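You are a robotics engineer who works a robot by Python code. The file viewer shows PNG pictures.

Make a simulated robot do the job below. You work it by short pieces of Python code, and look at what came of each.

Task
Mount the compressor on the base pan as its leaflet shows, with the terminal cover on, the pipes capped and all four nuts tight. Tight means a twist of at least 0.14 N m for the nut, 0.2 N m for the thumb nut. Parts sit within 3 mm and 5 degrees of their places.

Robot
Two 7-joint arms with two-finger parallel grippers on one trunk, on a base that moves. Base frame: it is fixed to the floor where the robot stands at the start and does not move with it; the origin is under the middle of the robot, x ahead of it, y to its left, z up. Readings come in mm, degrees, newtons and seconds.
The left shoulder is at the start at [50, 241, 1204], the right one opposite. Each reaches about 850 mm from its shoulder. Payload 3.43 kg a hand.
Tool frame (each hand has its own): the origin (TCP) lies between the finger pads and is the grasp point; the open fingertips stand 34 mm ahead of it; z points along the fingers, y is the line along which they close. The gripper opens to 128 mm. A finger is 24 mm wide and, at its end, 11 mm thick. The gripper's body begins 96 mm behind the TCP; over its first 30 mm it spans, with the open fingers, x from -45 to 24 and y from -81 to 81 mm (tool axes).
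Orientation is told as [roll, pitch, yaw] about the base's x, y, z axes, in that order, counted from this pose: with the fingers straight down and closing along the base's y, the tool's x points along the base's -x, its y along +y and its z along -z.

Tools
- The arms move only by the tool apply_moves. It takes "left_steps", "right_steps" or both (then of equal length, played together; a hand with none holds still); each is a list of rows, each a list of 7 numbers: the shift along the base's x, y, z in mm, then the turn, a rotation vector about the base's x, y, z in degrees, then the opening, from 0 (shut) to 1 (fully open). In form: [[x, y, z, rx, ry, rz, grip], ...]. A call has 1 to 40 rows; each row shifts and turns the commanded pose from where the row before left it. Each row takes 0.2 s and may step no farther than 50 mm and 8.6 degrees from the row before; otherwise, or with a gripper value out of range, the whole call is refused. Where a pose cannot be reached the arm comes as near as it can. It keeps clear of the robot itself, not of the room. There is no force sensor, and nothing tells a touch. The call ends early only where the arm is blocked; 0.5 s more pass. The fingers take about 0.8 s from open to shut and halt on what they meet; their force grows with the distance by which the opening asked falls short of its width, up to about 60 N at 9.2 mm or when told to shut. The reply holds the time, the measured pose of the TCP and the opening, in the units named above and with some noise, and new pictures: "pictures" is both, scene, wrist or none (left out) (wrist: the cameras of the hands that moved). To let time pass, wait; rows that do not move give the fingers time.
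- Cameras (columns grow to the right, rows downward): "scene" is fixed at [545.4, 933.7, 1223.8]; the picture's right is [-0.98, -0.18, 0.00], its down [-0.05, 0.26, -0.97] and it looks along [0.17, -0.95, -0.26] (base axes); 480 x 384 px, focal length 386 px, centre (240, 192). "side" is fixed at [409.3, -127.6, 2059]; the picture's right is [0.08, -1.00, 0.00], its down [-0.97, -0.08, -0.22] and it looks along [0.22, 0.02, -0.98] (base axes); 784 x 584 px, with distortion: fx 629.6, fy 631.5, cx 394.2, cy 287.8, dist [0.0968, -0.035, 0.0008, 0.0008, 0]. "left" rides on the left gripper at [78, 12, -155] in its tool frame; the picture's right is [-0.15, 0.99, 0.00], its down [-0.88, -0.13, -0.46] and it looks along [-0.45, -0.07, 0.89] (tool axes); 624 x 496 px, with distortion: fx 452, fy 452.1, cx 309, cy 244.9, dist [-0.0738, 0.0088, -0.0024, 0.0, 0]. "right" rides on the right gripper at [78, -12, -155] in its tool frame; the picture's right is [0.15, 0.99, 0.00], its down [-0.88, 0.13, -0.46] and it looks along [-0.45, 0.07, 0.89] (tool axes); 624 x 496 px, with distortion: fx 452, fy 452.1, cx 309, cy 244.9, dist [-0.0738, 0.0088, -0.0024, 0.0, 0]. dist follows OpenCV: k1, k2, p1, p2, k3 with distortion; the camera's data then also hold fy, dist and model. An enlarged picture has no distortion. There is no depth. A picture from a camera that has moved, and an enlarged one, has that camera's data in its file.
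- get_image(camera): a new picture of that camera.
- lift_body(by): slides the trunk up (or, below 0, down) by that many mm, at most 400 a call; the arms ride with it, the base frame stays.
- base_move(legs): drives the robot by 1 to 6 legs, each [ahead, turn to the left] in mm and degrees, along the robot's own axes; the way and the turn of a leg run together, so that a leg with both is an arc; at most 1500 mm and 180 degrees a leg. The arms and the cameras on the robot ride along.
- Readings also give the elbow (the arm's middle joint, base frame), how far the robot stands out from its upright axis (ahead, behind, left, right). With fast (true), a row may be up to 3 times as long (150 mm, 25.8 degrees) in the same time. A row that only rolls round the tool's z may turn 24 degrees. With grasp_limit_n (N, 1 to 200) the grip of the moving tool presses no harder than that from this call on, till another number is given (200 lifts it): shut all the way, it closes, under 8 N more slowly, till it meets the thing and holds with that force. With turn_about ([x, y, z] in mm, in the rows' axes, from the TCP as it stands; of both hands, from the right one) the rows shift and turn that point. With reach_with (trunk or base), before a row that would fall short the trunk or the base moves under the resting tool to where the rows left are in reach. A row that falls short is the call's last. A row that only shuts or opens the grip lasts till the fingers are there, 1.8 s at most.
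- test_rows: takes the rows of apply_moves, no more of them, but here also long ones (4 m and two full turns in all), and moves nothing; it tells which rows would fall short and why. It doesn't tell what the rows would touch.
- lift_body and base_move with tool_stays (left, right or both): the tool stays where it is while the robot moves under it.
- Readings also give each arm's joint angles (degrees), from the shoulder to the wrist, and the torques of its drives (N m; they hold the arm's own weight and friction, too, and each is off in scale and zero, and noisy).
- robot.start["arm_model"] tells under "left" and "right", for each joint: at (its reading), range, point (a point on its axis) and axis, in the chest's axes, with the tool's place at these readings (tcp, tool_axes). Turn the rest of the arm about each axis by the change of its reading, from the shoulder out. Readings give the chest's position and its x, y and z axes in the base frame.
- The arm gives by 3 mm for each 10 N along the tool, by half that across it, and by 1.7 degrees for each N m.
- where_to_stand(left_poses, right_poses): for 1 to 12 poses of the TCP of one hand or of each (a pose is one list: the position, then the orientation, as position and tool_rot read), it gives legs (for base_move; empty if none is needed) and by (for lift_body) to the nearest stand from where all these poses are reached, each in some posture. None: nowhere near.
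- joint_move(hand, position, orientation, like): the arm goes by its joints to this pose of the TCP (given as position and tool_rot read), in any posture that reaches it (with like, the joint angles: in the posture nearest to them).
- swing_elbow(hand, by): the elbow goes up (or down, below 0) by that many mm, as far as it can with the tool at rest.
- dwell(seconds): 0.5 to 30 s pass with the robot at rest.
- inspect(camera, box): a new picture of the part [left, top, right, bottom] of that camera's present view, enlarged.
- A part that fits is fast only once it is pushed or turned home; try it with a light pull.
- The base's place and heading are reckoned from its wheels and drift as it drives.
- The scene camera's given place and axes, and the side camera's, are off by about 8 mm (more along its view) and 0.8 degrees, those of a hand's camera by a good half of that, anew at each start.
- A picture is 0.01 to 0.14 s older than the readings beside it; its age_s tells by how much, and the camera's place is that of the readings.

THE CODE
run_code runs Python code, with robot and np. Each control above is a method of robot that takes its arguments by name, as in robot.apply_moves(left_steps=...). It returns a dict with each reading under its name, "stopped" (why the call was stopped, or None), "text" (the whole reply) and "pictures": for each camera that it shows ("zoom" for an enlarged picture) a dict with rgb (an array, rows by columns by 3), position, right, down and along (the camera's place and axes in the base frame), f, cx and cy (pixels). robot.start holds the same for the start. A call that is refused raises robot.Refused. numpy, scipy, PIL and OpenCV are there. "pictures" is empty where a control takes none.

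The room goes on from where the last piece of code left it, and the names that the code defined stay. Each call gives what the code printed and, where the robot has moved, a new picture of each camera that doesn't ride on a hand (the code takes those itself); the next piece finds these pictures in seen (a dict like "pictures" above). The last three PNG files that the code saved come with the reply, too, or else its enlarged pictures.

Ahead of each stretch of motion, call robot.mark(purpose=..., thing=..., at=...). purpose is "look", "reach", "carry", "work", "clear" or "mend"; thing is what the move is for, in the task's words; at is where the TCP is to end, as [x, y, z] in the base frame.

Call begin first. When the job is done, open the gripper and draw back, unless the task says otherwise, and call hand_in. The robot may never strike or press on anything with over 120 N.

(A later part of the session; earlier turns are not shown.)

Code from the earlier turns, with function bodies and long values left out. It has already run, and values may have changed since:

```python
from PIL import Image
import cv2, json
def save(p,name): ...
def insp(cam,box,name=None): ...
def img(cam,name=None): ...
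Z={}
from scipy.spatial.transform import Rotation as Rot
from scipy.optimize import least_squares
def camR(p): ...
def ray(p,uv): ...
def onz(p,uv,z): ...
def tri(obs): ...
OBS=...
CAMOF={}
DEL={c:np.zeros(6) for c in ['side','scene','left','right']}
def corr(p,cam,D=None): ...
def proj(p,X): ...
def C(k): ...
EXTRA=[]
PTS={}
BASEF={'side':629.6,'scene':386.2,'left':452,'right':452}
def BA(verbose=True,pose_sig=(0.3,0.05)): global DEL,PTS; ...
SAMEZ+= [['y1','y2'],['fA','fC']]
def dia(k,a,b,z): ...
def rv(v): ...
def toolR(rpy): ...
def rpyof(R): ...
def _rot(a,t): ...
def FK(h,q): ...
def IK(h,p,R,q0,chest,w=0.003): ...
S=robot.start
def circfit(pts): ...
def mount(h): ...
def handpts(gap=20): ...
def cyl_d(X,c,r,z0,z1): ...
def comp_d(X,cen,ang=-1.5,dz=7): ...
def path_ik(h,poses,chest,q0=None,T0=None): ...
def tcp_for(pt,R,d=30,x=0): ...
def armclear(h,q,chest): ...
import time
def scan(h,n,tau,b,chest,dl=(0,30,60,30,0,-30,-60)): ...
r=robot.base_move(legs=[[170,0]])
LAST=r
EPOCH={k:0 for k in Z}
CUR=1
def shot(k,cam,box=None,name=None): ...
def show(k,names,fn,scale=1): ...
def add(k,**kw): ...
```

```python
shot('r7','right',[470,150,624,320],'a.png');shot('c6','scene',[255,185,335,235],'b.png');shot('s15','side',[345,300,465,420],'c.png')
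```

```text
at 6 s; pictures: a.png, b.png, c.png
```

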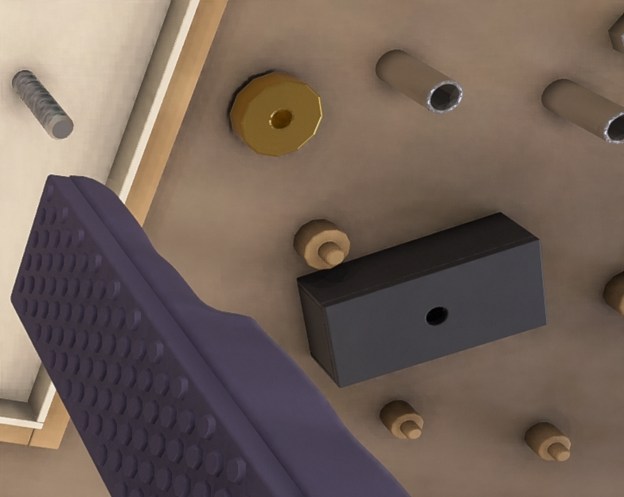

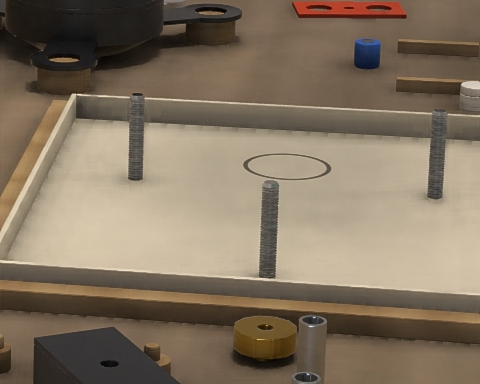

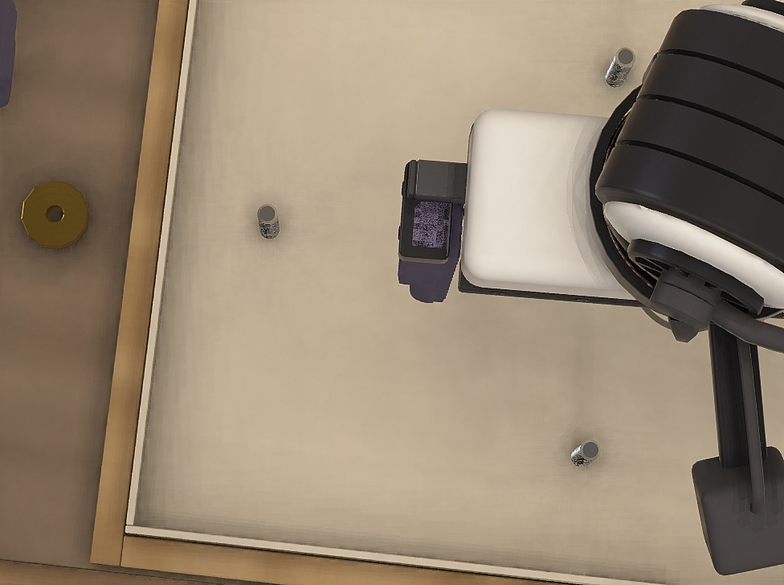

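```python
add('r5',C=(237.5,66.5),A=(549,343),B=(171,467.5),ring=(114.5,235.5))
add('r6',g3=(99,320),g2=(545,384),w3=(200,398.5))
add('l7',A=(441,101.5),B=(48.5,447))
add('r7',thumb=(281,118),slR=(445.5,96.5),p2=(333,256),covH=(436.5,316),cov3=(325,306),cov4=(539,239),cov1=(545,324),cov2=(340,387),p4=(413,432),p3=(561,454))
add('s15',A=(267,214),B=(625.5,56.5),C=(589.5,450))
add('c6',A=(270,183),B=(137,95),C=(439,111),ring=(287,166.5))
MT={'left':np.array([78,12,-155.]),'right':np.array([78,-12,-155.])}
MR={h:toolR([0,0,0]).T@camR(S['pictures'][h]) for h in MT}
# nominal mount rotation: symmetric by design
a=MR['left'];b=np.diag([1,-1,1])@MR['right']@np.diag([-1,1,1]);m=Rot.from_matrix([a,b]).mean().as_matrix()
MR={'left':m,'right':np.diag([1,-1,1])@m@np.diag([-1,1,1])}
POSES={}   # id -> dict(h,p,R,epoch,d)
PID={}
def newpose(h,reading,pic,epoch,cmd=None):
    R=camR(pic)@MR[h].T
    ps=[np.array(pic['position'])-R@MT[h]]
    if reading is not None: ps.append(np.array(reading[h+'_position']))
    key=(h,)+tuple(np.round(pic['position'],1))
    if key not in POSES: POSES[key]=dict(h=h,p=np.mean(ps,0),R=R,epoch=epoch,d=np.zeros(6))
    return key
for k in Z:
    if CAMOF[k] in MT: PID[k]=newpose(CAMOF[k],S if EPOCH[k]==0 else LAST,Z[k],EPOCH[k])
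print(POSES)
EP={0:np.zeros(3),1:np.zeros(3)}   # epoch frame -> map frame (map = epoch 1)
TIPS={'l2':[((1,1),(205,84)),((-1,1),(204,230))],'l3':[((1,-1),(393,82)),((-1,-1),(435,218))],'r3':[((1,1),(210,74)),((-1,1),(162,239))],'r4':[((1,-1),(398,78)),((-1,-1),(399,262))]}
FP=np.array([11.5,64,34.])
def epT(e):
    R=rv([0,0,e[2]]);c=np.array([150,0,0.]);return R,c-R@c+np.array([e[0],e[1],0])
def toolpose(key,d=None,E=None):
    o=POSES[key];d=o['d'] if d is None else d;Re,te=epT((E or EP)[o['epoch']])
    return Re@(o['p']+d[:3])+te,Re@rv(d[3:])@o['R']
def mountc(h,D=None):
    d=(D or DEL)[h];return MT[h]+MR[h]@d[:3],MR[h]@rv(d[3:])
def C(k):
    if CAMOF[k] in MT:
        p,R=toolpose(PID[k]);t,M=mountc(CAMOF[k]);q=dict(Z[k]);RR=R@M
        q['position']=p+R@t;q['right'],q['down'],q['along']=RR.T;return q
    return corr(Z[k],CAMOF[k])
def T(k):
    # the picture's camera in its tool frame
    t,M=mountc(CAMOF[k]);q=dict(Z[k]);q['position']=t;q['right'],q['down'],q['along']=M.T;return q
def shot(k,cam,box=None,name=None):
    p=insp(cam,box) if box is not None else img(cam)
    Z[k]=p;CAMOF[k]=cam;EPOCH[k]=CUR if cam in MT else 0
    if cam in MT: PID[k]=newpose(cam,LAST,p,CUR)
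    if name: save(p,name)
    return p
def nrm(p,uv):
    d=camR(p).T@ray(p,uv)[1];return d[:2]/d[2]
def BA(verbose=1,only=None):
    global DEL,FP
    cams=list(DEL);names=[n for n in OBS if len(OBS[n])>=2]
    by={}
    for i,n in enumerate(names):
        for k,uv in OBS[n]: by.setdefault(k,[]).append((i,uv))
    keys=sorted({PID[k] for k in by if k in PID});eps=[e for e in EP if e!=1]
    X0=[PTS[n] if n in PTS else tri([(C(k),uv) for k,uv in OBS[n]])[0] for n in names]
    o1=24;o2=o1+3;o3=o2+3*len(eps);o4=o3+6*len(keys)
    x0=np.concatenate([DEL[c] for c in cams]+[FP]+[EP[e] for e in eps]+[POSES[k]['d'] for k in keys]+X0)
    pre={k:(np.array([i for i,_ in l]),np.array([nrm(Z[k],uv) for _,uv in l]),camR(Z[k]),np.array(Z[k]['position'],float),max(0.2/BASEF[CAMOF[k]],0.8/Z[k]['f'])) for k,l in by.items()}
    tp=[(CAMOF[k],s,nrm(Z[k],uv),2.0/Z[k]['f']) for k,l in TIPS.items() for s,uv in l]
    def f(x,rep=False):
        D={c:x[6*i:6*i+6] for i,c in enumerate(cams)};E={1:np.zeros(3)}
        for i,e in enumerate(eps): E[e]=x[o2+3*i:o2+3*i+3]
        M={h:mountc(h,D) for h in MT}
        TP={k:toolpose(k,x[o3+6*i:o3+6*i+6],E) for i,k in enumerate(keys)}
        Pp=x[o4:].reshape(-1,3);res=[];out={}
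        for k,(ii,nn,R,o,sig) in pre.items():
            c=CAMOF[k]
            if c in MT:
                p,Rt=TP[PID[k]];o=p+Rt@M[c][0];R=Rt@M[c][1]
            else: o=o+R@D[c][:3];R=R@rv(D[c][3:])
            cc=(Pp[ii]-o)@R;e=cc[:,:2]/cc[:,2:]-nn;res.append((e/sig).ravel())
            if rep: out[k]={names[i]:round(float(np.linalg.norm(ee)*z),1) for i,ee,z in zip(ii,e,cc[:,2])}
        fp=x[o1:o2]
        for h,s,nn,sig in tp:
            cc=(fp*np.array([s[0],s[1],1])-M[h][0])@M[h][1];res.append((cc[:2]/cc[2]-nn)/sig)
            if rep: out.setdefault('tips',[]).append(round(float(np.linalg.norm(cc[:2]/cc[2]-nn)*cc[2]),2))
        if rep: return out
        res.append((fp-[11.6,64,33.7])/[.5,.6,.4])
        for c in cams: res.append(D[c]/(np.array([6,6,10,.6,.6,.6]) if c not in MT else np.array([3,3,4,.35,.35,.35])))
        for e in eps: res.append(E[e]/[4,3,.3])
        res.append((x[o3:o4].reshape(-1,6)/[.7,.7,.7,.06,.06,.06]).ravel())
        PP=dict(zip(names,Pp))
        for g in SAMEZ:
            zs=np.array([PP[n][2] for n in g if n in PP])
            if len(zs): res.append((zs-zs.mean())/0.15)
        for e in EXTRA: res.append(np.atleast_1d(e(PP)))
        return np.concatenate(res)
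    s=least_squares(f,x0,loss='soft_l1',f_scale=2,x_scale='jac',max_nfev=15)
    x=s.x;DEL={c:x[6*i:6*i+6] for i,c in enumerate(cams)};FP=x[o1:o2]
    for i,e in enumerate(eps): EP[e]=x[o2+3*i:o2+3*i+3]
    for i,k in enumerate(keys): POSES[k]['d']=x[o3+6*i:o3+6*i+6]
    PTS.update(dict(zip(names,x[o4:].reshape(-1,3))))
    sd=np.sqrt(np.diag(np.linalg.pinv(s.jac.T@s.jac)))
    if verbose:
        print('cost',round(s.cost,1),len(s.fun),'FP',FP,'EP',EP)
        for i,c in enumerate(cams): print(c,DEL[c],'sd',sd[6*i:6*i+6])
        rep=f(x,True)
        for k,v in rep.items():
            if verbose==2 or (k!='tips' and max(v.values())>0.6): print(k,v)
        for i,n in enumerate(names):
            if only is None or n in only: print(n,PTS[n],sd[o4+3*i:o4+3*i+3])
t0=time.time();BA(2);print(time.time()-t0)
print({k:v['d'] for k,v in POSES.items()})
```

```text
{('left', np.float64(356.4), np.float64(83.6), np.float64(1246.7)): {'h': 'left', 'p': array([ 434.15,   71.98, 1091.27]), 'R': array([[-1.,  0.,  0.],
       [ 0.,  1.,  0.],
       [-0.,  0., -1.]]), 'epoch': 0, 'd': array([0., 0., 0., 0., 0., 0.])}, ('right', np.float64(306.4), np.float64(-227.4), np.float64(1238.8)): {'h': 'right', 'p': array([ 383.45, -216.32, 1084.58]), 'R': array([[-1.,  0., -0.],
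       [ 0.,  1.,  0.],
       [ 0.,  0., -1.]]), 'epoch': 0, 'd': array([0., 0., 0., 0., 0., 0.])}, ('left', np.float64(505.1), np.float64(83.4), np.float64(1246.5)): {'h': 'left', 'p': array([ 583.43,   70.59, 1091.59]), 'R': array([[-1.,  0.,  0.],
       [ 0.,  1.,  0.],
       [-0.,  0., -1.]]), 'epoch': 1, 'd': array([0., 0., 0., 0., 0., 0.])}, ('right', np.float64(453.6), np.float64(-228.8), np.float64(1240.0)): {'h': 'right', 'p': array([ 530.55, -217.57, 1085.02]), 'R': array([[-1.,  0.,  0.],
       [ 0.,  1., -0.],
       [-0., -0., -1.]]), 'epoch': 1, 'd': array([0., 0., 0., 0., 0., 0.])}}
cost 881.8 372 FP [11.52 64.1  33.68] EP {0: array([-2.27, -0.55, -0.14]), 1: array([0., 0., 0.])}
side [ 1.72 -1.27 -8.73  0.26 -0.02  0.12] sd [3.24 2.49 3.06 0.12 0.15 0.09]
scene [-2.79 12.08  4.32 -0.71 -0.04  0.34] sd [1.99 2.05 3.15 0.07 0.1  0.09]
left [-2.23  0.52  0.72  0.18 -0.08  0.05] sd [0.49 0.53 1.58 0.13 0.12 0.09]
right [ 3.83 -0.75 -2.01  0.16 -0.15  0.17] sd [0.51 0.55 1.59 0.13 0.12 0.08]
s1 {'slL': 0.2, 'slM': 0.1, 'slR': 0.3, 'nut1': 0.3, 'thumb': 0.2, 'covH': 0.6, 'cov1': 0.2, 'cov2': 0.4, 'cov3': 0.9, 'cov4': 0.7, 'p1': 0.2, 'p2': 0.6, 'p3': 1.3, 'p4': 0.7}
l1 {'slL': 0.2, 'slM': 0.2, 'slR': 0.1, 'nut1': 0.2, 'thumb': 0.1, 'covH': 0.3, 'cov1': 0.1, 'cov2': 0.2, 'cov3': 0.3, 'cov4': 0.8, 'p1': 0.3, 'p2': 0.1, 'p3': 0.8, 'p4': 0.6}
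s2 {'slL': 0.2, 'slM': 0.2, 'slR': 0.3, 'nut1': 0.2, 'thumb': 0.1, 'covH': 0.4, 'cov1': 0.9, 'cov2': 0.8, 'cov3': 0.5, 'cov4': 0.2, 'p1': 0.2, 'p2': 1.0, 'p3': 1.1, 'p4': 1.0, 'g1': 0.3}
l4 {'slL': 0.2, 'slM': 0.1, 'slR': 0.2, 'nut1': 0.1, 'thumb': 0.0, 'covH': 0.1, 'cov1': 0.4, 'cov3': 0.3, 'cov4': 1.5, 'p1': 0.3, 'p2': 0.2}
r7 {'slR': 0.1, 'thumb': 0.2, 'covH': 0.1, 'cov1': 0.6, 'cov2': 0.2, 'cov3': 0.4, 'cov4': 0.2, 'p2': 0.4, 'p3': 54.0, 'p4': 55.0}
l6 {'cov2': 0.4, 'p3': 1.0, 'p4': 0.8, 'w1': 0.4, 'nut3': 0.4, 'nut2': 0.0, 'w2': 0.1, 'g2': 0.4}
s5 {'A': 0.2, 'B': 0.4, 'C': 0.2, 'ring': 0.1}
r1 {'A': 0.1, 'B': 0.3, 'C': 0.2, 'ring': 0.2}
c1 {'A': 0.6, 'B': 0.5, 'C': 0.3, 'ring': 0.2}
r5 {'A': 0.2, 'B': 0.2, 'C': 0.2, 'ring': 0.2}
l7 {'A': 0.2, 'B': 0.1}
s15 {'A': 0.1, 'B': 0.4, 'C': 0.3}
c6 {'A': 0.3, 'B': 0.2, 'C': 0.3, 'ring': 0.3}
s6 {'blue': 0.1, 'white': 0.1, 'gask': 0.1}
s3 {'blue': 0.2, 'white': 0.4, 'gask': 0.3, 'cstud': 0.0, 'pipe1': 0.0, 'pipe2': 1.0, 'fA': 0.7, 'fC': 0.1, 'term': 0.5}
s4 {'cstud': 0.0, 'pipe1': 0.0, 'pipe2': 0.2, 'term': 0.1}
s7 {'w1': 0.2, 'nut3': 0.1, 'nut2': 0.1}
c2 {'w1': 0.1, 'nut3': 0.2, 'nut2': 0.2, 'w2': 0.2, 'w3': 0.1, 'y1': 0.1, 'g2': 0.4, 'g3': 0.4, 'y2': 0.1}
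s8 {'w2': 0.1, 'w3': 0.2, 'y1': 0.0, 'g2': 0.2, 'g3': 0.2}
r6 {'w3': 0.3, 'g2': 0.2, 'g3': 0.2}
s9 {'g1': 0.4}
l5 {'g1': 0.1}
s10 {'y2': 0.0}
s11 {'fA': 0.2, 'fC': 0.0}
tips [0.19, 0.2, 0.05, 0.15, 0.22, 0.12, 0.25, 0.24]
slL [549.6  155.82 860.21] [1.   0.87 1.87]
slM [547.85  95.58 860.21] [0.97 0.74 1.87]
slR [546.02  35.48 860.2 ] [0.95 0.64 1.86]
nut1 [523.27 108.94 834.73] [0.98 0.78 1.94]
thumb [565.75  -2.34 841.26] [0.98 0.62 1.9 ]
covH [625.44  72.56 850.89] [1.04 0.73 1.92]
cov1 [623.07 112.21 850.82] [1.05 0.81 1.92]
cov2 [658.31  50.27 850.86] [1.09 0.72 1.92]
cov3 [627.51  32.66 850.75] [1.04 0.68 1.91]
cov4 [592.15  94.9  850.82] [1.02 0.76 1.92]
p1 [614.55 153.52 844.29] [1.07 0.9  1.94]
p2 [611.27  33.14 843.31] [1.03 0.68 1.95]
p3 [677.63  91.82 844.16] [1.17 0.84 1.96]
p4 [676.05  31.9  844.19] [1.14 0.75 1.96]
A [567.42 -87.82 878.52] [0.96 0.58 1.82]
B [ 639.81 -222.03  878.54] [1.08 0.76 1.83]
C [ 487.37 -217.6   878.54] [0.96 0.71 1.83]
ring [ 562.19 -256.07  833.28] [1.05 0.85 1.97]
blue [ 518.96 -481.29  844.94] [1.25 1.54 2.14]
white [ 458.31 -399.26  842.41] [1.16 1.29 2.1 ]
gask [ 529.66 -619.76  832.74] [1.4  2.07 2.26]
cstud [ 684.48 -489.97 1075.29] [1.35 1.46 1.82]
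pipe1 [ 727.56 -491.32 1067.43] [1.43 1.48 1.83]
pipe2 [ 693.87 -571.03 1044.47] [1.46 1.74 1.9 ]
w1 [832.09 166.5  830.89] [1.5  1.08 1.98]
nut3 [823.01  76.59 834.75] [1.46 0.91 1.95]
nut2 [768.45 220.29 834.78] [1.37 1.16 1.95]
w2 [876.56 -82.31 830.89] [1.59 0.89 1.98]
w3 [ 825.49 -219.56  830.86] [1.51 0.95 1.98]
y1 [ 833.13 -291.45  844.1 ] [1.58 1.14 2.03]
g2 [769.87 -68.9  858.29] [1.31 0.73 1.9 ]
g3 [ 762.25 -267.5   858.35] [1.38 0.97 1.89]
g1 [568.81 220.6  858.34] [1.03 1.07 1.89]
y2 [ 859.45 -424.29  844.09] [1.75 1.5  2.03]
fA [ 698.36 -401.81  848.18] [1.39 1.34 2.04]
fC [ 618.09 -531.58  848.18] [1.37 1.72 2.04]
term [ 685.3  -469.85 1048.03] [1.34 1.41 1.84]
2.9705185890197754
{('left', np.float64(356.4), np.float64(83.6), np.float64(1246.7)): array([-0.25, -0.05, -0.13, -0.  , -0.  ,  0.01]), ('right', np.float64(306.4), np.float64(-227.4), np.float64(1238.8)): array([ 0.18,  0.02,  0.53,  0.  , -0.02, -0.02]), ('left', np.float64(505.1), np.float64(83.4), np.float64(1246.5)): array([-0.75, -0.02, -0.15,  0.01,  0.01, -0.02]), ('right', np.float64(453.6), np.float64(-228.8), np.float64(1240.0)): array([ 0.78,  0.05, -0.14, -0.01,  0.02, -0.  ])}
at 6 s; pictures: none, as the robot has not moved
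```

```python
def drop(k,n): OBS[n]=[o for o in OBS[n] if o[0]!=k]
drop('r7','p4');add('r7',p3=(413,432));drop('l4','cov4')
BA(1)
CMD={}
for h,k in(('left','L1'),('right','R1')):
    p,R=toolpose(PID[k]);CMD[h]=dict(p=p.copy(),R=toolR([0,0,-0.1]),g=1.0)
print(CMD)
def rows_for(h,wps,step=30,rstep=7.5,ease=True):
    """wps: list of (p,R,g); None keeps. returns rows along the polyline"""
    p0,R0,g0=CMD[h]['p'].copy(),CMD[h]['R'].copy(),CMD[h]['g'];rows=[]
    for w in wps:
        p,R,g=w[:3];st=w[3] if len(w)>3 else step
        p=p0 if p is None else np.array(p,float);R=R0 if R is None else R;g=g0 if g is None else g
        wv=np.degrees(Rot.from_matrix(R@R0.T).as_rotvec())
        n=max(1,int(np.ceil(max(np.linalg.norm(p-p0)/st,np.linalg.norm(wv)/rstep)-1e-6)))
        for i in range(n): rows.append(list((p-p0)/n)+list(wv/n)+[float(g0+(g-g0)*(i+1)/n)])
        p0,R0,g0=p,R,g
    return rows
def smooth_rows(h,pts,R1=None,g1=None,vmax=42,rmax=8.0,rot_span=(0,1),g_span=(0,1),rad=45):
    """flowing path through corner points (rounded), turning and opening on the way"""
    p0,R0,g0=CMD[h]['p'],CMD[h]['R'],CMD[h]['g'];Pn=[p0]+[np.array(p,float) for p in pts]
    L=[Pn[0]]
    for i in range(1,len(Pn)-1):
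        a,b,c=Pn[i-1:i+2];ra=min(rad,np.linalg.norm(b-a)*(0.5 if i>1 else .7));rc=min(rad,np.linalg.norm(c-b)*(0.5 if i<len(Pn)-2 else .7))
        s=b+(a-b)/np.linalg.norm(a-b)*ra;e=b+(c-b)/np.linalg.norm(c-b)*rc
        L+=[(1-t)**2*s+2*t*(1-t)*b+t*t*e for t in np.linspace(0,1,12)]
    L.append(Pn[-1]);L=np.array(L);s=np.r_[0,np.cumsum(np.linalg.norm(np.diff(L,axis=0),axis=1))]
    if R1 is None: R1=R0
    if callable(R1): Rf=R1
    else:
        wv=Rot.from_matrix(R1@R0.T).as_rotvec();Rf=lambda t:Rot.from_rotvec(wv*t).as_matrix()@R0
    g1=g0 if g1 is None else g1
    for n in range(1,121):
        t=np.linspace(0,1,n+1);u=t if n<4 else 0.55*t+0.45*(3*t*t-2*t**3)
        X=np.array([np.interp(u*s[-1],s,L[:,j]) for j in range(3)]).T
        Rs=[Rf(np.clip((tt-rot_span[0])/(rot_span[1]-rot_span[0]),0,1)) for tt in t]
        W=[np.degrees(Rot.from_matrix(Rs[i+1]@Rs[i].T).as_rotvec()) for i in range(n)]
        D=np.diff(X,axis=0)
        if np.linalg.norm(D,axis=1).max()<=vmax and np.linalg.norm(W,axis=1).max()<=rmax: break
    G=g0+(g1-g0)*np.clip((t[1:]-g_span[0])/(g_span[1]-g_span[0]),0,1)
    return [list(D[i])+list(W[i])+[float(G[i])] for i in range(n)]
def rpy_path(a,b):
    a=np.array(a,float);b=np.array(b,float);return lambda t:toolR(a+(b-a)*t)
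def brief(r,hs):
    for h in hs:
        print(h,'t',r['time'],'pos',r[h+'_position'],'cmd',CMD[h]['p'].round(1),'rot',r[h+'_tool_rot'],'gap',r[h+'_finger_gap'],'\n   q',r[h+'_joint angles'],'tq',r[h+'_joint torques'],'elb',r[h+'_elbow'],'chest z',r['chest position'][2])
    if r['stopped']: print('STOPPED',r['stopped'])
HIST=[]
def play(left=None,right=None,quiet=False,**kw):
    global LAST
    d={h:[list(map(float,x)) for x in v] for h,v in(('left',left),('right',right)) if v}
    n=max(len(v) for v in d.values())
    for h in d: d[h]+=[[0,0,0,0,0,0,d[h][-1][6]]]*(n-len(d[h]))
    nb=int(np.ceil(n/40));cuts=np.linspace(0,n,nb+1).round().astype(int)
    for a,b in zip(cuts[:-1],cuts[1:]):
        r=robot.apply_moves(**{h+'_steps':v[a:b] for h,v in d.items()},pictures='none',**kw);LAST=r
        for h,v in d.items():
            for x in v[a:b]:
                CMD[h]['p']=CMD[h]['p']+np.array(x[:3]);CMD[h]['R']=rv(x[3:6])@CMD[h]['R'];CMD[h]['g']=x[6]
            HIST.append((h,r['time'],CMD[h]['p'].copy(),CMD[h]['R'].copy(),np.array(r[h+'_position']),np.array(r[h+'_tool_rot']),np.array(r[h+'_joint angles']),np.array(r[h+'_joint torques']),r[h+'_finger_gap']))
        if r['stopped']:
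            print(r['text']);raise RuntimeError('stopped: '+str(r['stopped']))
    if not quiet: brief(r,d)
    return r
def test(left=None,right=None):
    kw={h+'_steps':[list(map(float,x)) for x in v] for h,v in(('left',left),('right',right)) if v}
    for k,v in kw.items():
        while len(v)>40:   # merge pairs
            v=[list(np.array(v[i][:3])+np.array(v[i+1][:3]))+list(np.degrees(Rot.from_matrix(rv(v[i+1][3:6])@rv(v[i][3:6])).as_rotvec()))+[v[i+1][6]] if i+1<len(v) else v[i] for i in range(0,len(v),2)]
        print(k,robot.test_rows(**{k:v})['text'])
def G(mm): return float(np.clip(mm/128.,0,1))
```

```text
cost 43.4 368 FP [11.52 64.1  33.68] EP {0: array([-1.59, -0.27, -0.19]), 1: array([0., 0., 0.])}
side [ 1.14 -1.7  -6.87  0.25 -0.02  0.1 ] sd [3.21 2.47 3.02 0.12 0.15 0.09]
scene [-2.08 10.66  6.4  -0.73 -0.06  0.3 ] sd [1.96 2.01 3.1  0.07 0.1  0.09]
left [-2.09  0.57  0.63  0.19 -0.11  0.03] sd [0.49 0.52 1.58 0.12 0.12 0.09]
right [ 3.1  -1.42 -2.   -0.02  0.03  0.19] sd [0.48 0.54 1.59 0.13 0.12 0.08]
s1 {'slL': 0.2, 'slM': 0.1, 'slR': 0.3, 'nut1': 0.3, 'thumb': 0.2, 'covH': 0.5, 'cov1': 0.1, 'cov2': 0.5, 'cov3': 1.0, 'cov4': 0.6, 'p1': 0.2, 'p2': 0.5, 'p3': 0.7, 'p4': 0.4}
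s2 {'slL': 0.1, 'slM': 0.3, 'slR': 0.4, 'nut1': 0.2, 'thumb': 0.1, 'covH': 0.1, 'cov1': 0.7, 'cov2': 0.5, 'cov3': 0.6, 'cov4': 0.3, 'p1': 0.2, 'p2': 0.8, 'p3': 0.3, 'p4': 0.3, 'g1': 0.2}
l6 {'cov2': 0.3, 'p3': 0.8, 'p4': 0.6, 'w1': 0.3, 'nut3': 0.3, 'nut2': 0.1, 'w2': 0.0, 'g2': 0.4}
s3 {'blue': 0.2, 'white': 0.4, 'gask': 0.3, 'cstud': 0.0, 'pipe1': 0.1, 'pipe2': 1.0, 'fA': 0.6, 'fC': 0.2, 'term': 0.5}
slL [549.52 155.39 861.83] [0.98 0.86 1.83]
slM [547.79  95.38 861.83] [0.95 0.73 1.83]
slR [545.98  35.51 861.83] [0.94 0.64 1.82]
nut1 [523.31 108.68 836.28] [0.96 0.77 1.9 ]
thumb [565.67  -2.21 842.93] [0.96 0.62 1.86]
covH [625.09  72.52 852.76] [1.02 0.73 1.86]
cov1 [622.71 112.02 852.7 ] [1.03 0.8  1.87]
cov2 [657.87  50.32 852.73] [1.07 0.72 1.86]
cov3 [627.16  32.74 852.6 ] [1.01 0.67 1.86]
cov4 [592.23  94.92 852.68] [1.   0.77 1.86]
p1 [614.28 153.12 845.86] [1.05 0.89 1.9 ]
p2 [611.01  33.19 845.13] [1.   0.67 1.89]
p3 [677.58  91.22 844.22] [1.12 0.8  1.9 ]
p4 [676.07  31.35 844.24] [1.11 0.72 1.9 ]
A [567.41 -87.53 879.94] [0.94 0.58 1.78]
B [ 639.64 -221.36  879.96] [1.06 0.75 1.79]
C [ 487.61 -217.06  879.96] [0.94 0.69 1.79]
ring [ 562.27 -255.22  834.85] [1.03 0.82 1.93]
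blue [ 519.27 -479.99  846.44] [1.23 1.5  2.1 ]
white [ 458.74 -398.19  843.97] [1.15 1.26 2.07]
gask [ 530.01 -618.13  834.23] [1.38 2.02 2.22]
cstud [ 684.45 -488.53 1076.09] [1.33 1.42 1.81]
pipe1 [ 727.42 -489.87 1068.23] [1.4  1.44 1.82]
pipe2 [ 693.85 -569.41 1045.33] [1.44 1.7  1.88]
w1 [831.21 166.2  832.4 ] [1.46 1.08 1.94]
nut3 [822.2   76.55 836.28] [1.42 0.91 1.9 ]
nut2 [767.72 219.8  836.31] [1.34 1.15 1.9 ]
w2 [875.7 -81.9 832.4] [1.55 0.88 1.94]
w3 [ 824.98 -218.65  832.39] [1.48 0.93 1.94]
y1 [ 832.55 -290.51  845.45] [1.55 1.11 1.99]
g2 [769.34 -68.44 859.9 ] [1.28 0.72 1.85]
g3 [ 761.77 -266.52  859.94] [1.35 0.94 1.85]
g1 [568.62 219.97 859.92] [1.01 1.06 1.85]
y2 [ 858.86 -423.    845.44] [1.72 1.46 2.  ]
fA [ 698.17 -400.64  849.6 ] [1.36 1.3  2.  ]
fC [ 618.18 -530.13  849.6 ] [1.35 1.67 2.01]
term [ 685.25 -468.47 1048.91] [1.32 1.37 1.82]
{'left': {'p': array([ 582.77,   70.55, 1091.64]), 'R': array([[-1.,  0.,  0.],
       [ 0.,  1.,  0.],
       [ 0.,  0., -1.]]), 'g': 1.0}, 'right': {'p': array([ 531.22, -217.51, 1084.79]), 'R': array([[-1.,  0.,  0.],
       [ 0.,  1.,  0.],
       [ 0.,  0., -1.]]), 'g': 1.0}}
at 6 s; pictures: none, as the robot has not moved
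```

```python
P=PTS
R0_=toolR([0,0,0])
gl=np.array([*P['g1'][:2],920.]);gr=np.array([*P['g3'][:2],920.])
rl=smooth_rows('left',[gl+[0,-15,70],gl],R0_,G(54));rr=smooth_rows('right',[gr+[-25,0,70],gr],R0_,G(54))
print(len(rl),len(rr));test(rl,rr)
robot.mark(purpose='reach',thing='rubber grommets',at=list(gl))
r=play(rl,rr)
def zoomat(k,h,X,half=45,name=None,tool=False):
    """enlarged hand/static picture around a 3D point"""
    kk=k+'_f';shot(kk,h)
    u=proj(T(kk) if tool else C(kk),X);W,H=Z[kk]['rgb'].shape[1::-1]
    hw=half*W/H;u=np.clip(u,[hw,half],[W-hw,H-half])
    return shot(k,h,[int(round(u[0]-hw)),int(round(u[1]-half)),int(round(u[0]+hw)),int(round(u[1]+half))],name)
def circ(X,r,n=72,R=None):
    a=np.linspace(0,2*np.pi,n);c=np.c_[r*np.cos(a),r*np.sin(a),0*a]
    return np.array(X)+(c if R is None else c@R.T)
def over(k,items,name,tool=False,gain=1.0):
    im=np.clip((np.asarray(Z[k]['rgb'])/255.)**(1/gain)*255,0,255).astype(np.uint8).copy();c=T(k) if tool else C(k)
    for it in items:
        it=np.atleast_2d(it);u=np.atleast_2d(proj(c,it))
        if len(u)==1: cv2.drawMarker(im,tuple(int(round(v)) for v in u[0]),(255,0,0),cv2.MARKER_CROSS,9,1)
        else:
            for v in u[::2]:
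                if abs(v).max()<3000: cv2.circle(im,(int(round(v[0]*8)),int(round(v[1]*8))),6,(0,255,0),-1,cv2.LINE_AA,3)
    Image.fromarray(im).save(name)
zoomat('l8','left',P['g1'],60);zoomat('r8','right',P['g3'],60)
over('l8',[circ(P['g1'],9),P['g1'],circ(P['g1']-[0,0,30],16)],'a.png',gain=1.8);over('r8',[circ(P['g3'],9),P['g3'],circ(P['g3']-[0,0,30],16)],'b.png',gain=1.8)
save(Z['l8_f'],'c.png')
```

```text
7 9
left_steps every row is in reach
right_steps every row is in reach
left t 8.3 pos [567.5, 221.0, 919.1] cmd [568.6 220.  920. ] rot [-0.1, -0.1, -0.1] gap 53.9 
   q [104.3, 48.5, -116.7, 112.2, 92.9, -71.7, 60.8] tq [11.66, -0.97, 5.97, 0.32, 0.16, -0.03, -0.05] elb [410.7, 459.3, 1247.2] chest z 1201.8
right t 8.3 pos [760.7, -266.7, 920.0] cmd [ 761.8 -266.5  920. ] rot [0.2, 0.0, -0.1] gap 54.0 
   q [82.9, 28.0, -84.4, 51.9, -96.2, 87.8, -156.2] tq [17.2, 0.29, 5.02, 0.41, -0.08, -0.07, 0.03] elb [477.2, -368.2, 1169.0] chest z 1201.8
at 8 s; pictures: scene, side, a.png, b.png, c.png
```

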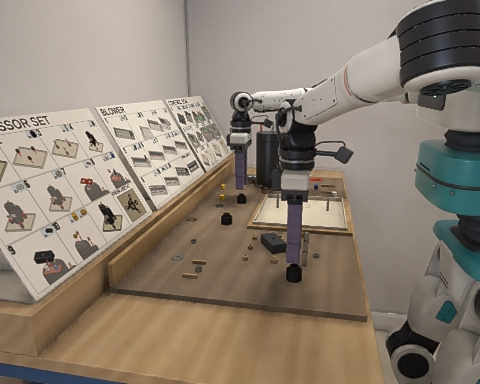

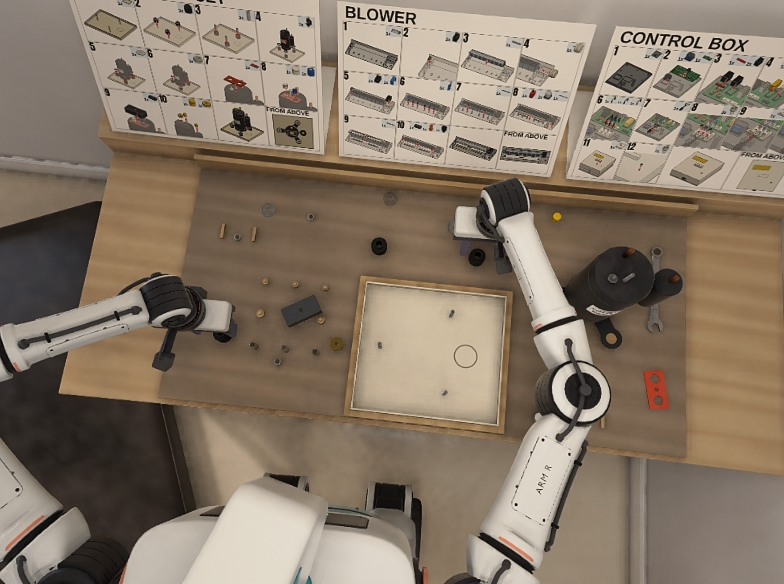

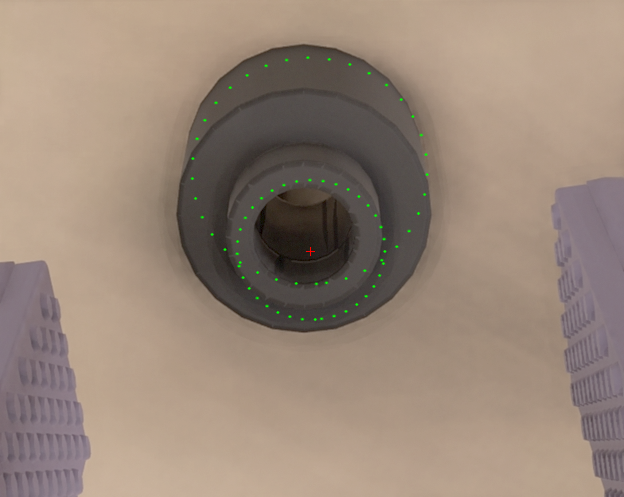

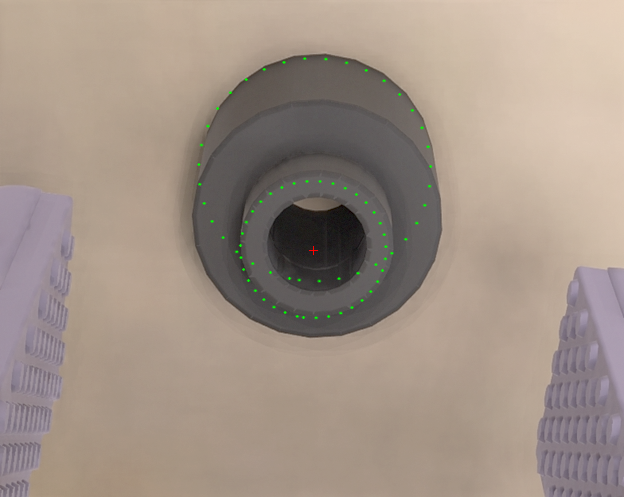

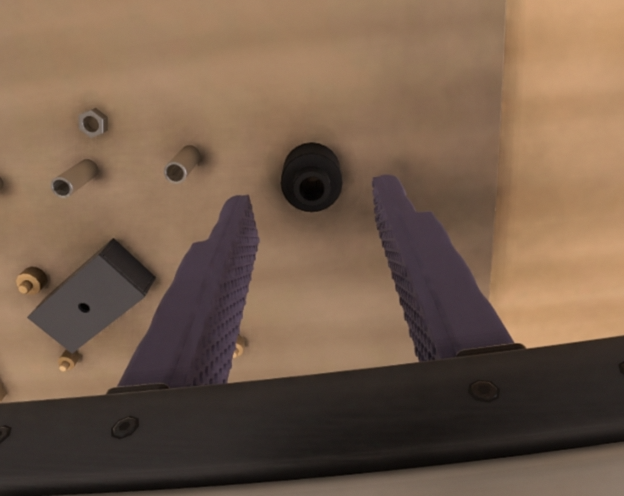

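```python
add('l8',g1=(303.5,235.5));add('r8',g3=(317.5,245))
shot('l9','left',[10,95,220,340],'a.png');save(Z['r8_f'],'b.png')
```

```text
at 8 s; pictures: a.png, b.png
```

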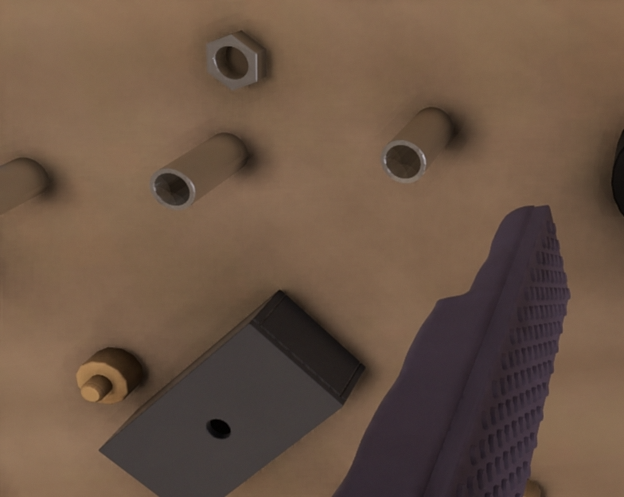

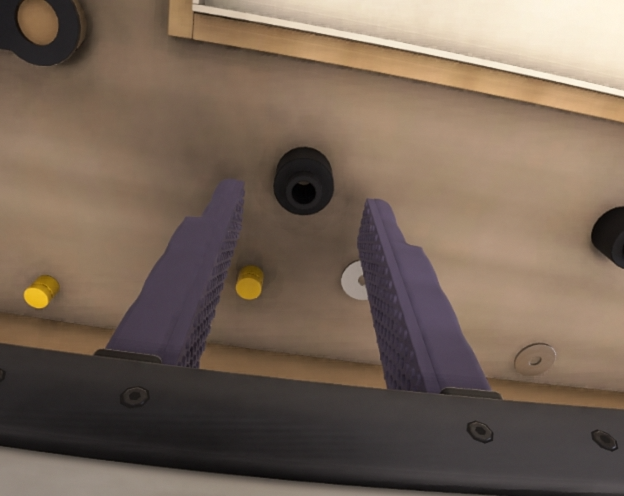

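```python
add('l9',nut1=(231.5,62.5),slM=(173,189),slL=(404.5,161.5),p2=(91,394),covH=(218.5,428.5),cov4=(251,322),cov1=(341,404),cov3=(100,449))
add('r8_f',y2=(36,297),y1=(248,288),w2=(535.5,359.5),fA=(38,20.5))
BA(1,only=['A','B','C','g1','g3','g2','slL','slM','slR','w2','fA'])
for h,k in(('left','l8'),('right','r8')): print(h,toolpose(PID[k])[0],rpyof(toolpose(PID[k])[1]),CMD[h]['p'],POSES[PID[k]]['d'])
```

```text
cost 53.6 408 FP [11.52 64.13 33.68] EP {0: array([-2.12, -0.66, -0.16]), 1: array([0., 0., 0.])}
side [ 1.31 -1.92 -6.05  0.2  -0.03  0.03] sd [3.02 2.42 2.29 0.11 0.14 0.07]
scene [-0.14 11.04  7.19 -0.72 -0.11  0.25] sd [1.61 1.84 1.96 0.06 0.08 0.08]
left [-2.07  0.8   0.62  0.25 -0.11 -0.02] sd [0.41 0.48 1.58 0.11 0.1  0.08]
right [ 3.01 -1.21 -2.12  0.04  0.06  0.15] sd [0.41 0.48 1.58 0.11 0.1  0.07]
s1 {'slL': 0.2, 'slM': 0.1, 'slR': 0.3, 'nut1': 0.3, 'thumb': 0.2, 'covH': 0.5, 'cov1': 0.1, 'cov2': 0.6, 'cov3': 1.1, 'cov4': 0.8, 'p1': 0.2, 'p2': 0.5, 'p3': 0.8, 'p4': 0.4}
l6 {'cov2': 0.3, 'p3': 0.8, 'p4': 0.5, 'w1': 0.3, 'nut3': 0.3, 'nut2': 0.1, 'w2': 0.1, 'g2': 0.4}
s3 {'blue': 0.2, 'white': 0.3, 'gask': 0.3, 'cstud': 0.1, 'pipe1': 0.0, 'pipe2': 0.9, 'fA': 0.7, 'fC': 0.2, 'term': 0.5}
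r8_f {'w2': 0.7, 'y1': 0.3, 'y2': 0.1, 'fA': 0.2}
slL [548.51 155.17 861.8 ] [0.79 0.52 1.54]
slM [546.8   95.13 861.82] [0.78 0.47 1.54]
slR [545.04  35.33 861.81] [0.77 0.45 1.54]
A [566.62 -87.61 879.9 ] [0.76 0.43 1.53]
B [ 638.95 -221.27  879.92] [0.8  0.51 1.54]
C [ 487.04 -217.16  879.91] [0.79 0.51 1.54]
w2 [874.42 -81.57 832.17] [0.97 0.61 1.59]
g2 [768.32 -68.3  859.76] [0.86 0.51 1.55]
g3 [ 761.13 -266.24  859.8 ] [0.87 0.55 1.55]
g1 [567.5  219.75 859.8 ] [0.81 0.59 1.55]
fA [ 697.61 -400.16  849.43] [0.93 0.85 1.7 ]
left [568.54 220.6  919.18] [-0.01 -0.02 -0.17] [568.62 219.97 920.  ] [ 0.75  0.37  0.38  0.   -0.02 -0.  ]
right [ 760.9  -266.82  920.38] [ 0.19 -0.07 -0.07] [ 761.77 -266.52  920.  ] [ 0.   -0.23  0.31  0.01 -0.   -0.01]
at 8 s; pictures: none, as the robot has not moved
```

```python
def goto_rel(h,k,target):
    """commanded position that puts the TCP at target, by the pose found for picture k"""
    return CMD[h]['p']+np.array(target)-toolpose(PID[k])[0]
tl=goto_rel('left','l8',[*P['g1'][:2],872]);tr=goto_rel('right','r8',[*P['g3'][:2],872])
robot.mark(purpose='reach',thing='rubber grommets',at=list(tl))
rl=rows_for('left',[(tl+[0,0,14],None,G(50),18),(tl,None,G(46),14)])+[[0]*6+[0]]
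rr=rows_for('right',[(tr+[0,0,14],None,G(50),18),(tr,None,G(46),14)])+[[0]*6+[0]]
r=play(rl,rr,grasp_limit_n=20)
zoomat('l10','left',[0,0,20],60,'a.png',tool=True);zoomat('r10','right',[0,0,20],60,'b.png',tool=True)
```

```text
left t 10.7 pos [566.7, 219.0, 872.9] cmd [567.6 219.1 872.8] rot [0.0, 0.1, -0.1] gap 31.0 
   q [98.3, 47.0, -118.3, 110.2, 87.8, -67.2, 62.1] tq [11.56, -0.4, 5.99, 0.99, 0.15, -0.06, -0.03] elb [421.7, 455.0, 1227.0] chest z 1201.7
right t 10.7 pos [760.6, -267.5, 871.3] cmd [ 762.  -265.9  871.6] rot [0.1, 0.1, -0.1] gap 31.4 
   q [78.6, 26.4, -85.3, 48.8, -97.4, 82.9, -157.5] tq [17.42, 0.4, 4.48, 0.7, 0.1, 0.05, 0.04] elb [479.1, -362.8, 1146.9] chest z 1201.7
at 11 s; pictures: scene, side, a.png, b.png
```

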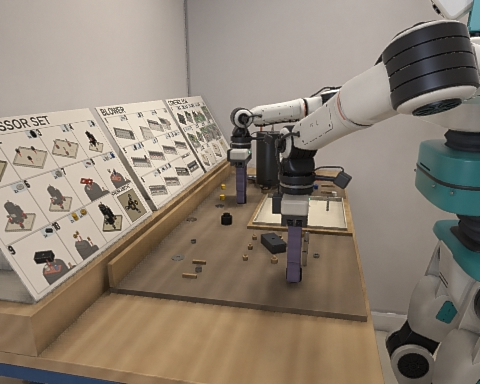

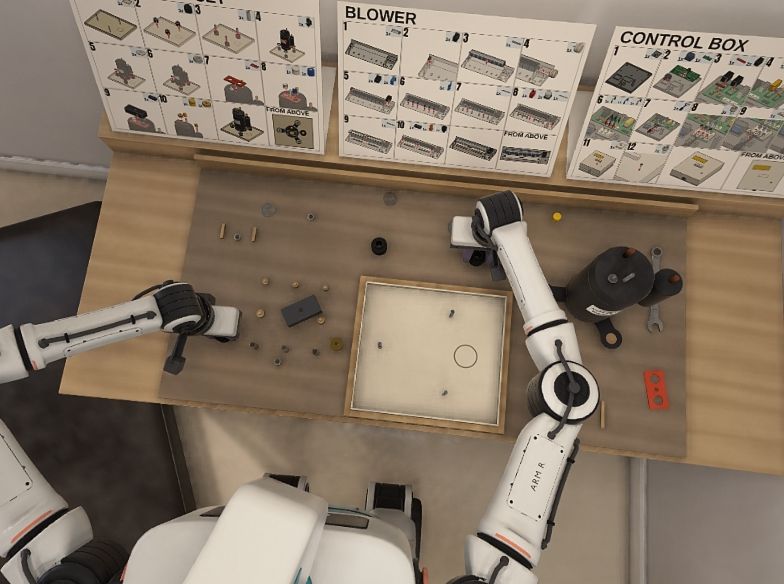

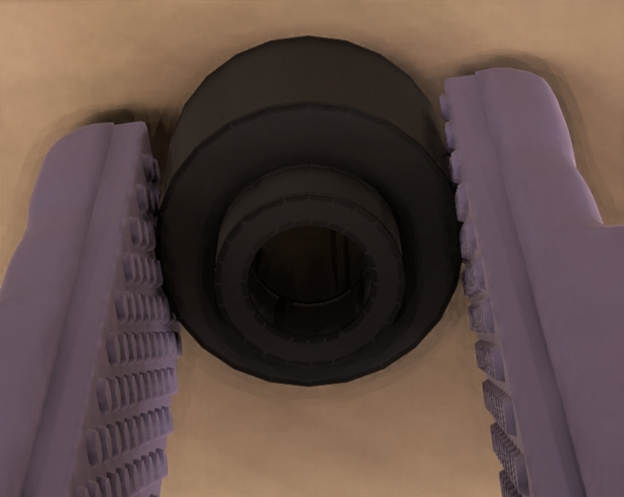

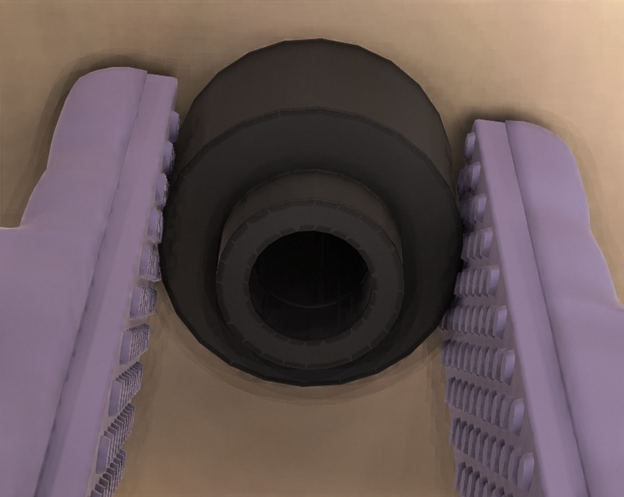

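```python
from scipy.ndimage import map_coordinates,gaussian_filter
def gray(k,s=1.0):
    g=np.asarray(Z[k]['rgb']).astype(float);return np.stack([gaussian_filter(np.log(g[...,i]+12),s) for i in range(3)],-1)
def fitc(k,X0,rings,tool=False,R=None,span=2.0,free_r=False,cap=0.05):
    """rings: [(dz,r) or (dz,r,a0,a1)], circles about the axis R[:,2]; slides in R's xy plane"""
    R=np.eye(3) if R is None else R;c=T(k) if tool else C(k);g=gray(k)
    gy,gx=np.gradient(g,axis=(0,1))
    def score(d,dr=0):
        s=0
        for rg in rings:
            a=np.radians(np.linspace(*(rg[2:4] if len(rg)>2 else (0,357)),120));e=np.c_[np.cos(a),np.sin(a),0*a]@R.T
            cX=np.array(X0,float)+R@np.array([d[0],d[1],rg[0]])
            u=proj(c,cX+e*(rg[1]+dr));t=np.gradient(u,axis=0);n=np.c_[t[:,1],-t[:,0]];n/=np.linalg.norm(n,axis=1)[:,None]
            v=np.sqrt(sum((map_coordinates(gx[...,i],u.T[::-1],order=1)*n[:,0]+map_coordinates(gy[...,i],u.T[::-1],order=1)*n[:,1])**2 for i in range(3)))
            s+=np.mean(np.tanh(v/cap))
        return s
    best=np.zeros(2);br=0
    for sp,st in((span,span/8),(span/8,span/32),(span/32,span/128)):
        gs=np.arange(-sp,sp+1e-9,st);drs=[br] if not free_r else br+np.linspace(-1,1,7)*min(sp,0.6)
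        cand=[(score(best+np.array([a,b]),dr),a,b,dr) for a in gs for b in gs for dr in drs];m=max(cand);best=best+np.array(m[1:3]);br=m[3]
    X=np.array(X0,float)+R@np.array([*best,0])
    return (X,br,m[0]/len(rings)) if free_r else X
HELD={}
HELD['left']=onz(T('l10'),(309.5,283),12);HELD['right']=onz(T('r10'),(310.5,286),12);print(HELD)
for h,k,n in(('left','l10','a.png'),('right','r10','b.png')):
    X,dr,s=fitc(k,HELD[h],[(0,6.1)],tool=True,span=.8,free_r=True);print(X,dr,s)
    over(k,[circ(X,6.1+dr),circ(X+[0,0,8],16),circ(X+[0,0,30],16)],n,tool=True,gain=2)
```

```text
{'left': array([ 0.06, -0.08, 12.  ]), 'right': array([-0.54,  0.12, 12.  ])}
[ 0.05 -0.12 12.  ] 0.033333333333333326 0.951456239663735
[-0.58  0.11 12.  ] 0.06666666666666665 0.9780623184184873
at 11 s; pictures: a.png, b.png
```

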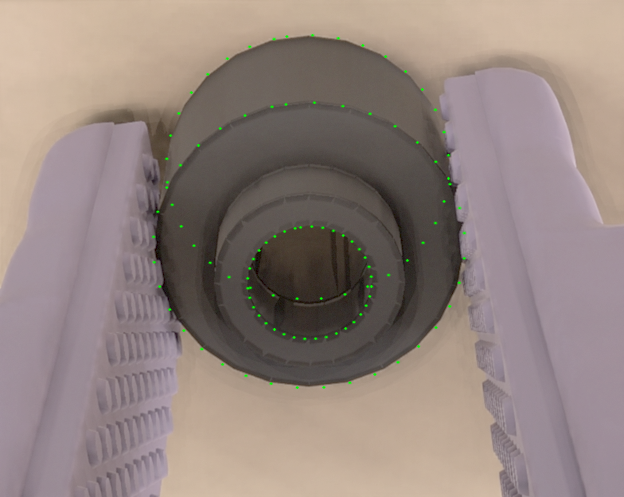

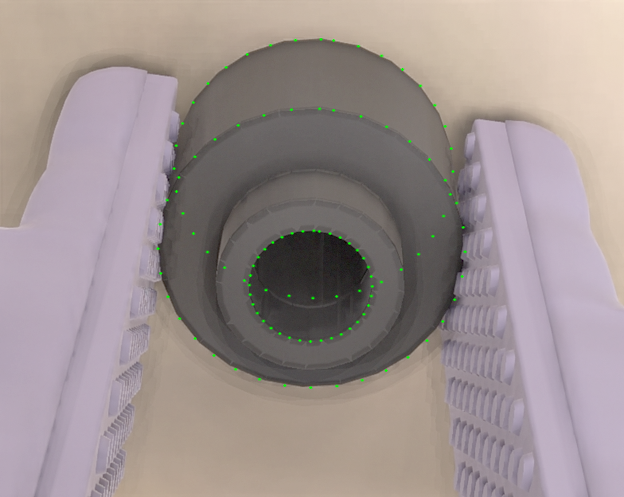

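```python
HELD['left']=np.array([0.05,-0.1,42]);HELD['right']=np.array([-0.56,0.11,42])
tA=np.array([*P['A'][:2],977.])+[0.2,-0.4,0]
robot.mark(purpose='carry',thing='rubber grommet onto the left stud',at=[*P['A'][:2],877])
rl=smooth_rows('left',[CMD['left']['p']+[0,0,110],tA],R0_,0,rad=70);test(rl)
r=play(rl)
zoomat('l11','left',P['A']-[0,0,10],45,'a.png');save(Z['l11_f'],'b.png')
```

```text
left_steps every row is in reach
left t 13.6 pos [565.4, -87.3, 977.6] cmd [566.8 -88.  977. ] rot [0.1, 0.2, -0.1] gap 31.0 
   q [103.1, -3.9, -103.7, 79.8, 105.9, -78.4, 80.4] tq [12.87, 2.08, 6.36, -1.02, 0.05, 0.09, -0.01] elb [496.4, 199.8, 1269.0] chest z 1202.1
at 14 s; pictures: scene, side, a.png, b.png
```

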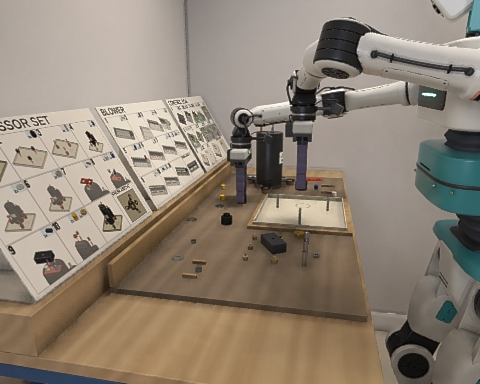

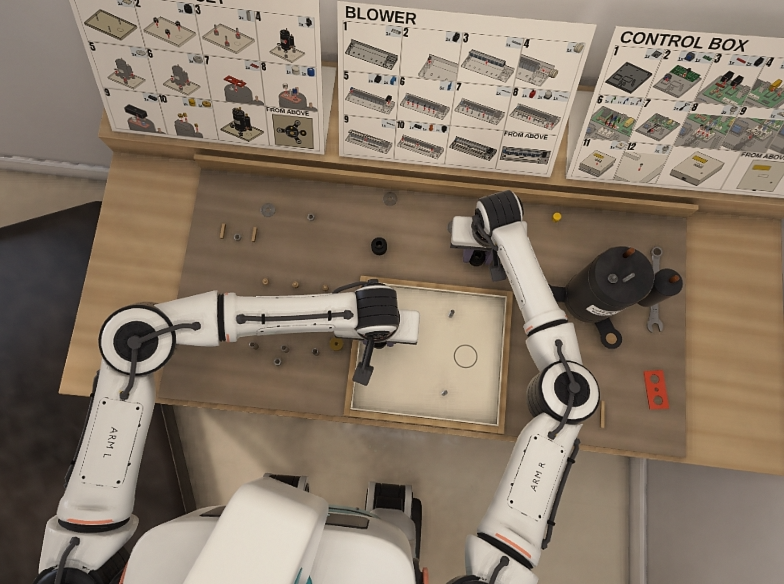

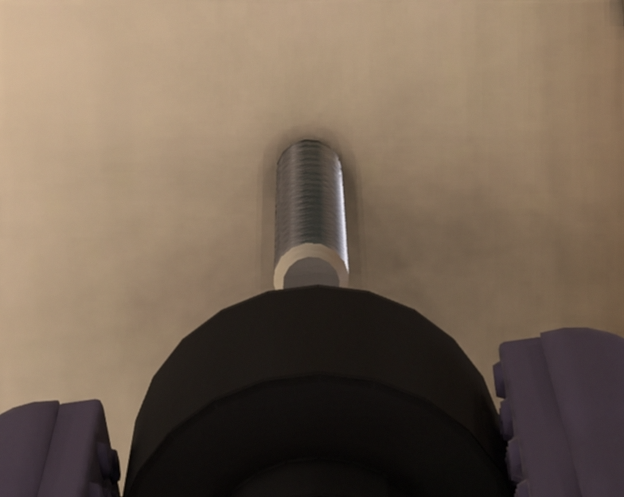

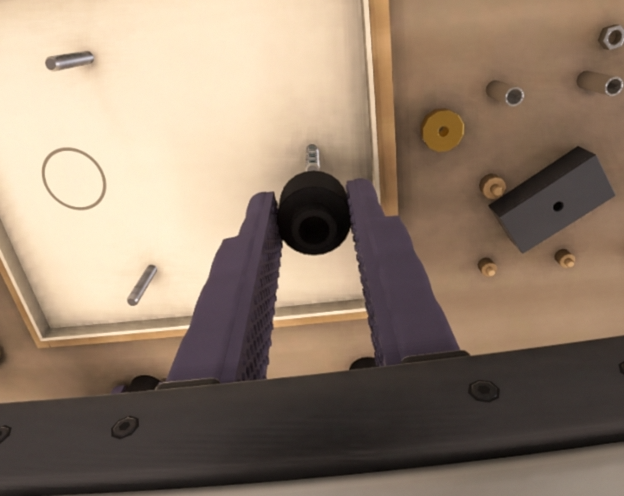

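```python
FEAT={'A':[(0,3),(-1,4)],'B':[(0,3),(-1,4)],'C':[(0,3),(-1,4)],'ring':[(0,22.3),(0,20.2)],'thumb':[(0,3.5)],'covH':[(0,3.6)],'y1':[(0,7.6)],'y2':[(0,7.6)],'white':[(0,8.4)],'blue':[(0,8),(0,4)],'gask':[(0,3.7)],'fA':[(0,10.3),(0,20)],'fC':[(0,10.3),(0,20)],'cstud':[(0,2.3)],'pipe1':[(0,4)],'pipe2':[(0,4)]}
for n in('slL','slM','slR'): FEAT[n]=[(0,4.25),(0,5.5)]
for n in('nut1','nut2','nut3'): FEAT[n]=[(0,4.4)]
for n in('w1','w2','w3'): FEAT[n]=[(0,4.6),(0,15)]
for n in('g1','g2','g3'): FEAT[n]=[(0,6.15)]
NZ=[0]
def sheet(ims,name,w=260):
    ims=[cv2.resize(i,(w,int(w*i.shape[0]/i.shape[1])),interpolation=cv2.INTER_AREA) for i in ims];H=max(i.shape[0] for i in ims)
    nc=min(4,len(ims));out=np.zeros((H*int(np.ceil(len(ims)/nc)),w*nc,3),np.uint8)
    for j,i in enumerate(ims): out[H*(j//nc):H*(j//nc)+i.shape[0],w*(j%nc):w*(j%nc)+w]=i
    Image.fromarray(out).save(name)
def auto(cam,names,name='a.png',span=2.5,commit=True,half=None):
    NZ[0]+=1;kf=f'f{NZ[0]}';shot(kf,cam);ims=[];out={}
    W,H=Z[kf]['rgb'].shape[1::-1]
    for n in names:
        u=proj(C(kf),PTS[n]);rr=max(r[1] for r in FEAT[n])
        if not(5<u[0]<W-5 and 5<u[1]<H-5): print(n,'out of view');continue
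        dep=np.linalg.norm(PTS[n]-C(kf)['position']);hf=half or max(H/12,(rr+6)*Z[kf]['f']/dep*1.25);hw=hf*W/H
        uu=np.clip(u,[hw,hf],[W-hw,H-hf]);k=f'{kf}_{n}'
        shot(k,cam,[int(uu[0]-hw),int(uu[1]-hf),int(uu[0]+hw),int(uu[1]+hf)])
        X=fitc(k,PTS[n],FEAT[n],span=span,cap=0.08);uv=proj(C(k),X);out[n]=(k,X)
        if commit: add(k,**{n:tuple(uv)})
        print(n,(X-PTS[n])[:2],end='; ')
        over(k,[circ(X+[0,0,r[0]],r[1],40) for r in FEAT[n]],'/tmp/o.png',gain=1.3);im=np.array(Image.open('/tmp/o.png'))
        s=int(min((rr+5)*Z[k]['f']/dep*1.2,240));c=np.clip(uv.astype(int),s,np.array(im.shape[1::-1])-s)
        ims.append(im[c[1]-s:c[1]+s,c[0]-s:c[0]+s])
    print()
    if ims: sheet(ims,name)
    return kf,out
add('l11',A=(311.5,284))
kf,o=auto('left',['B','C','ring','thumb','slR','slM','nut1','covH'])
```

```text
B [ 1.07 -1.21]; C [ 0.2  -0.84]; ring [ 1.54 -0.92]; thumb [ 0.84 -0.02]; slR [ 0.78 -0.29]; slM [0.7  0.02]; nut1 [0.62 0.12]; covH [ 0.98 -0.12];
at 14 s; pictures: o.png, a.png
```

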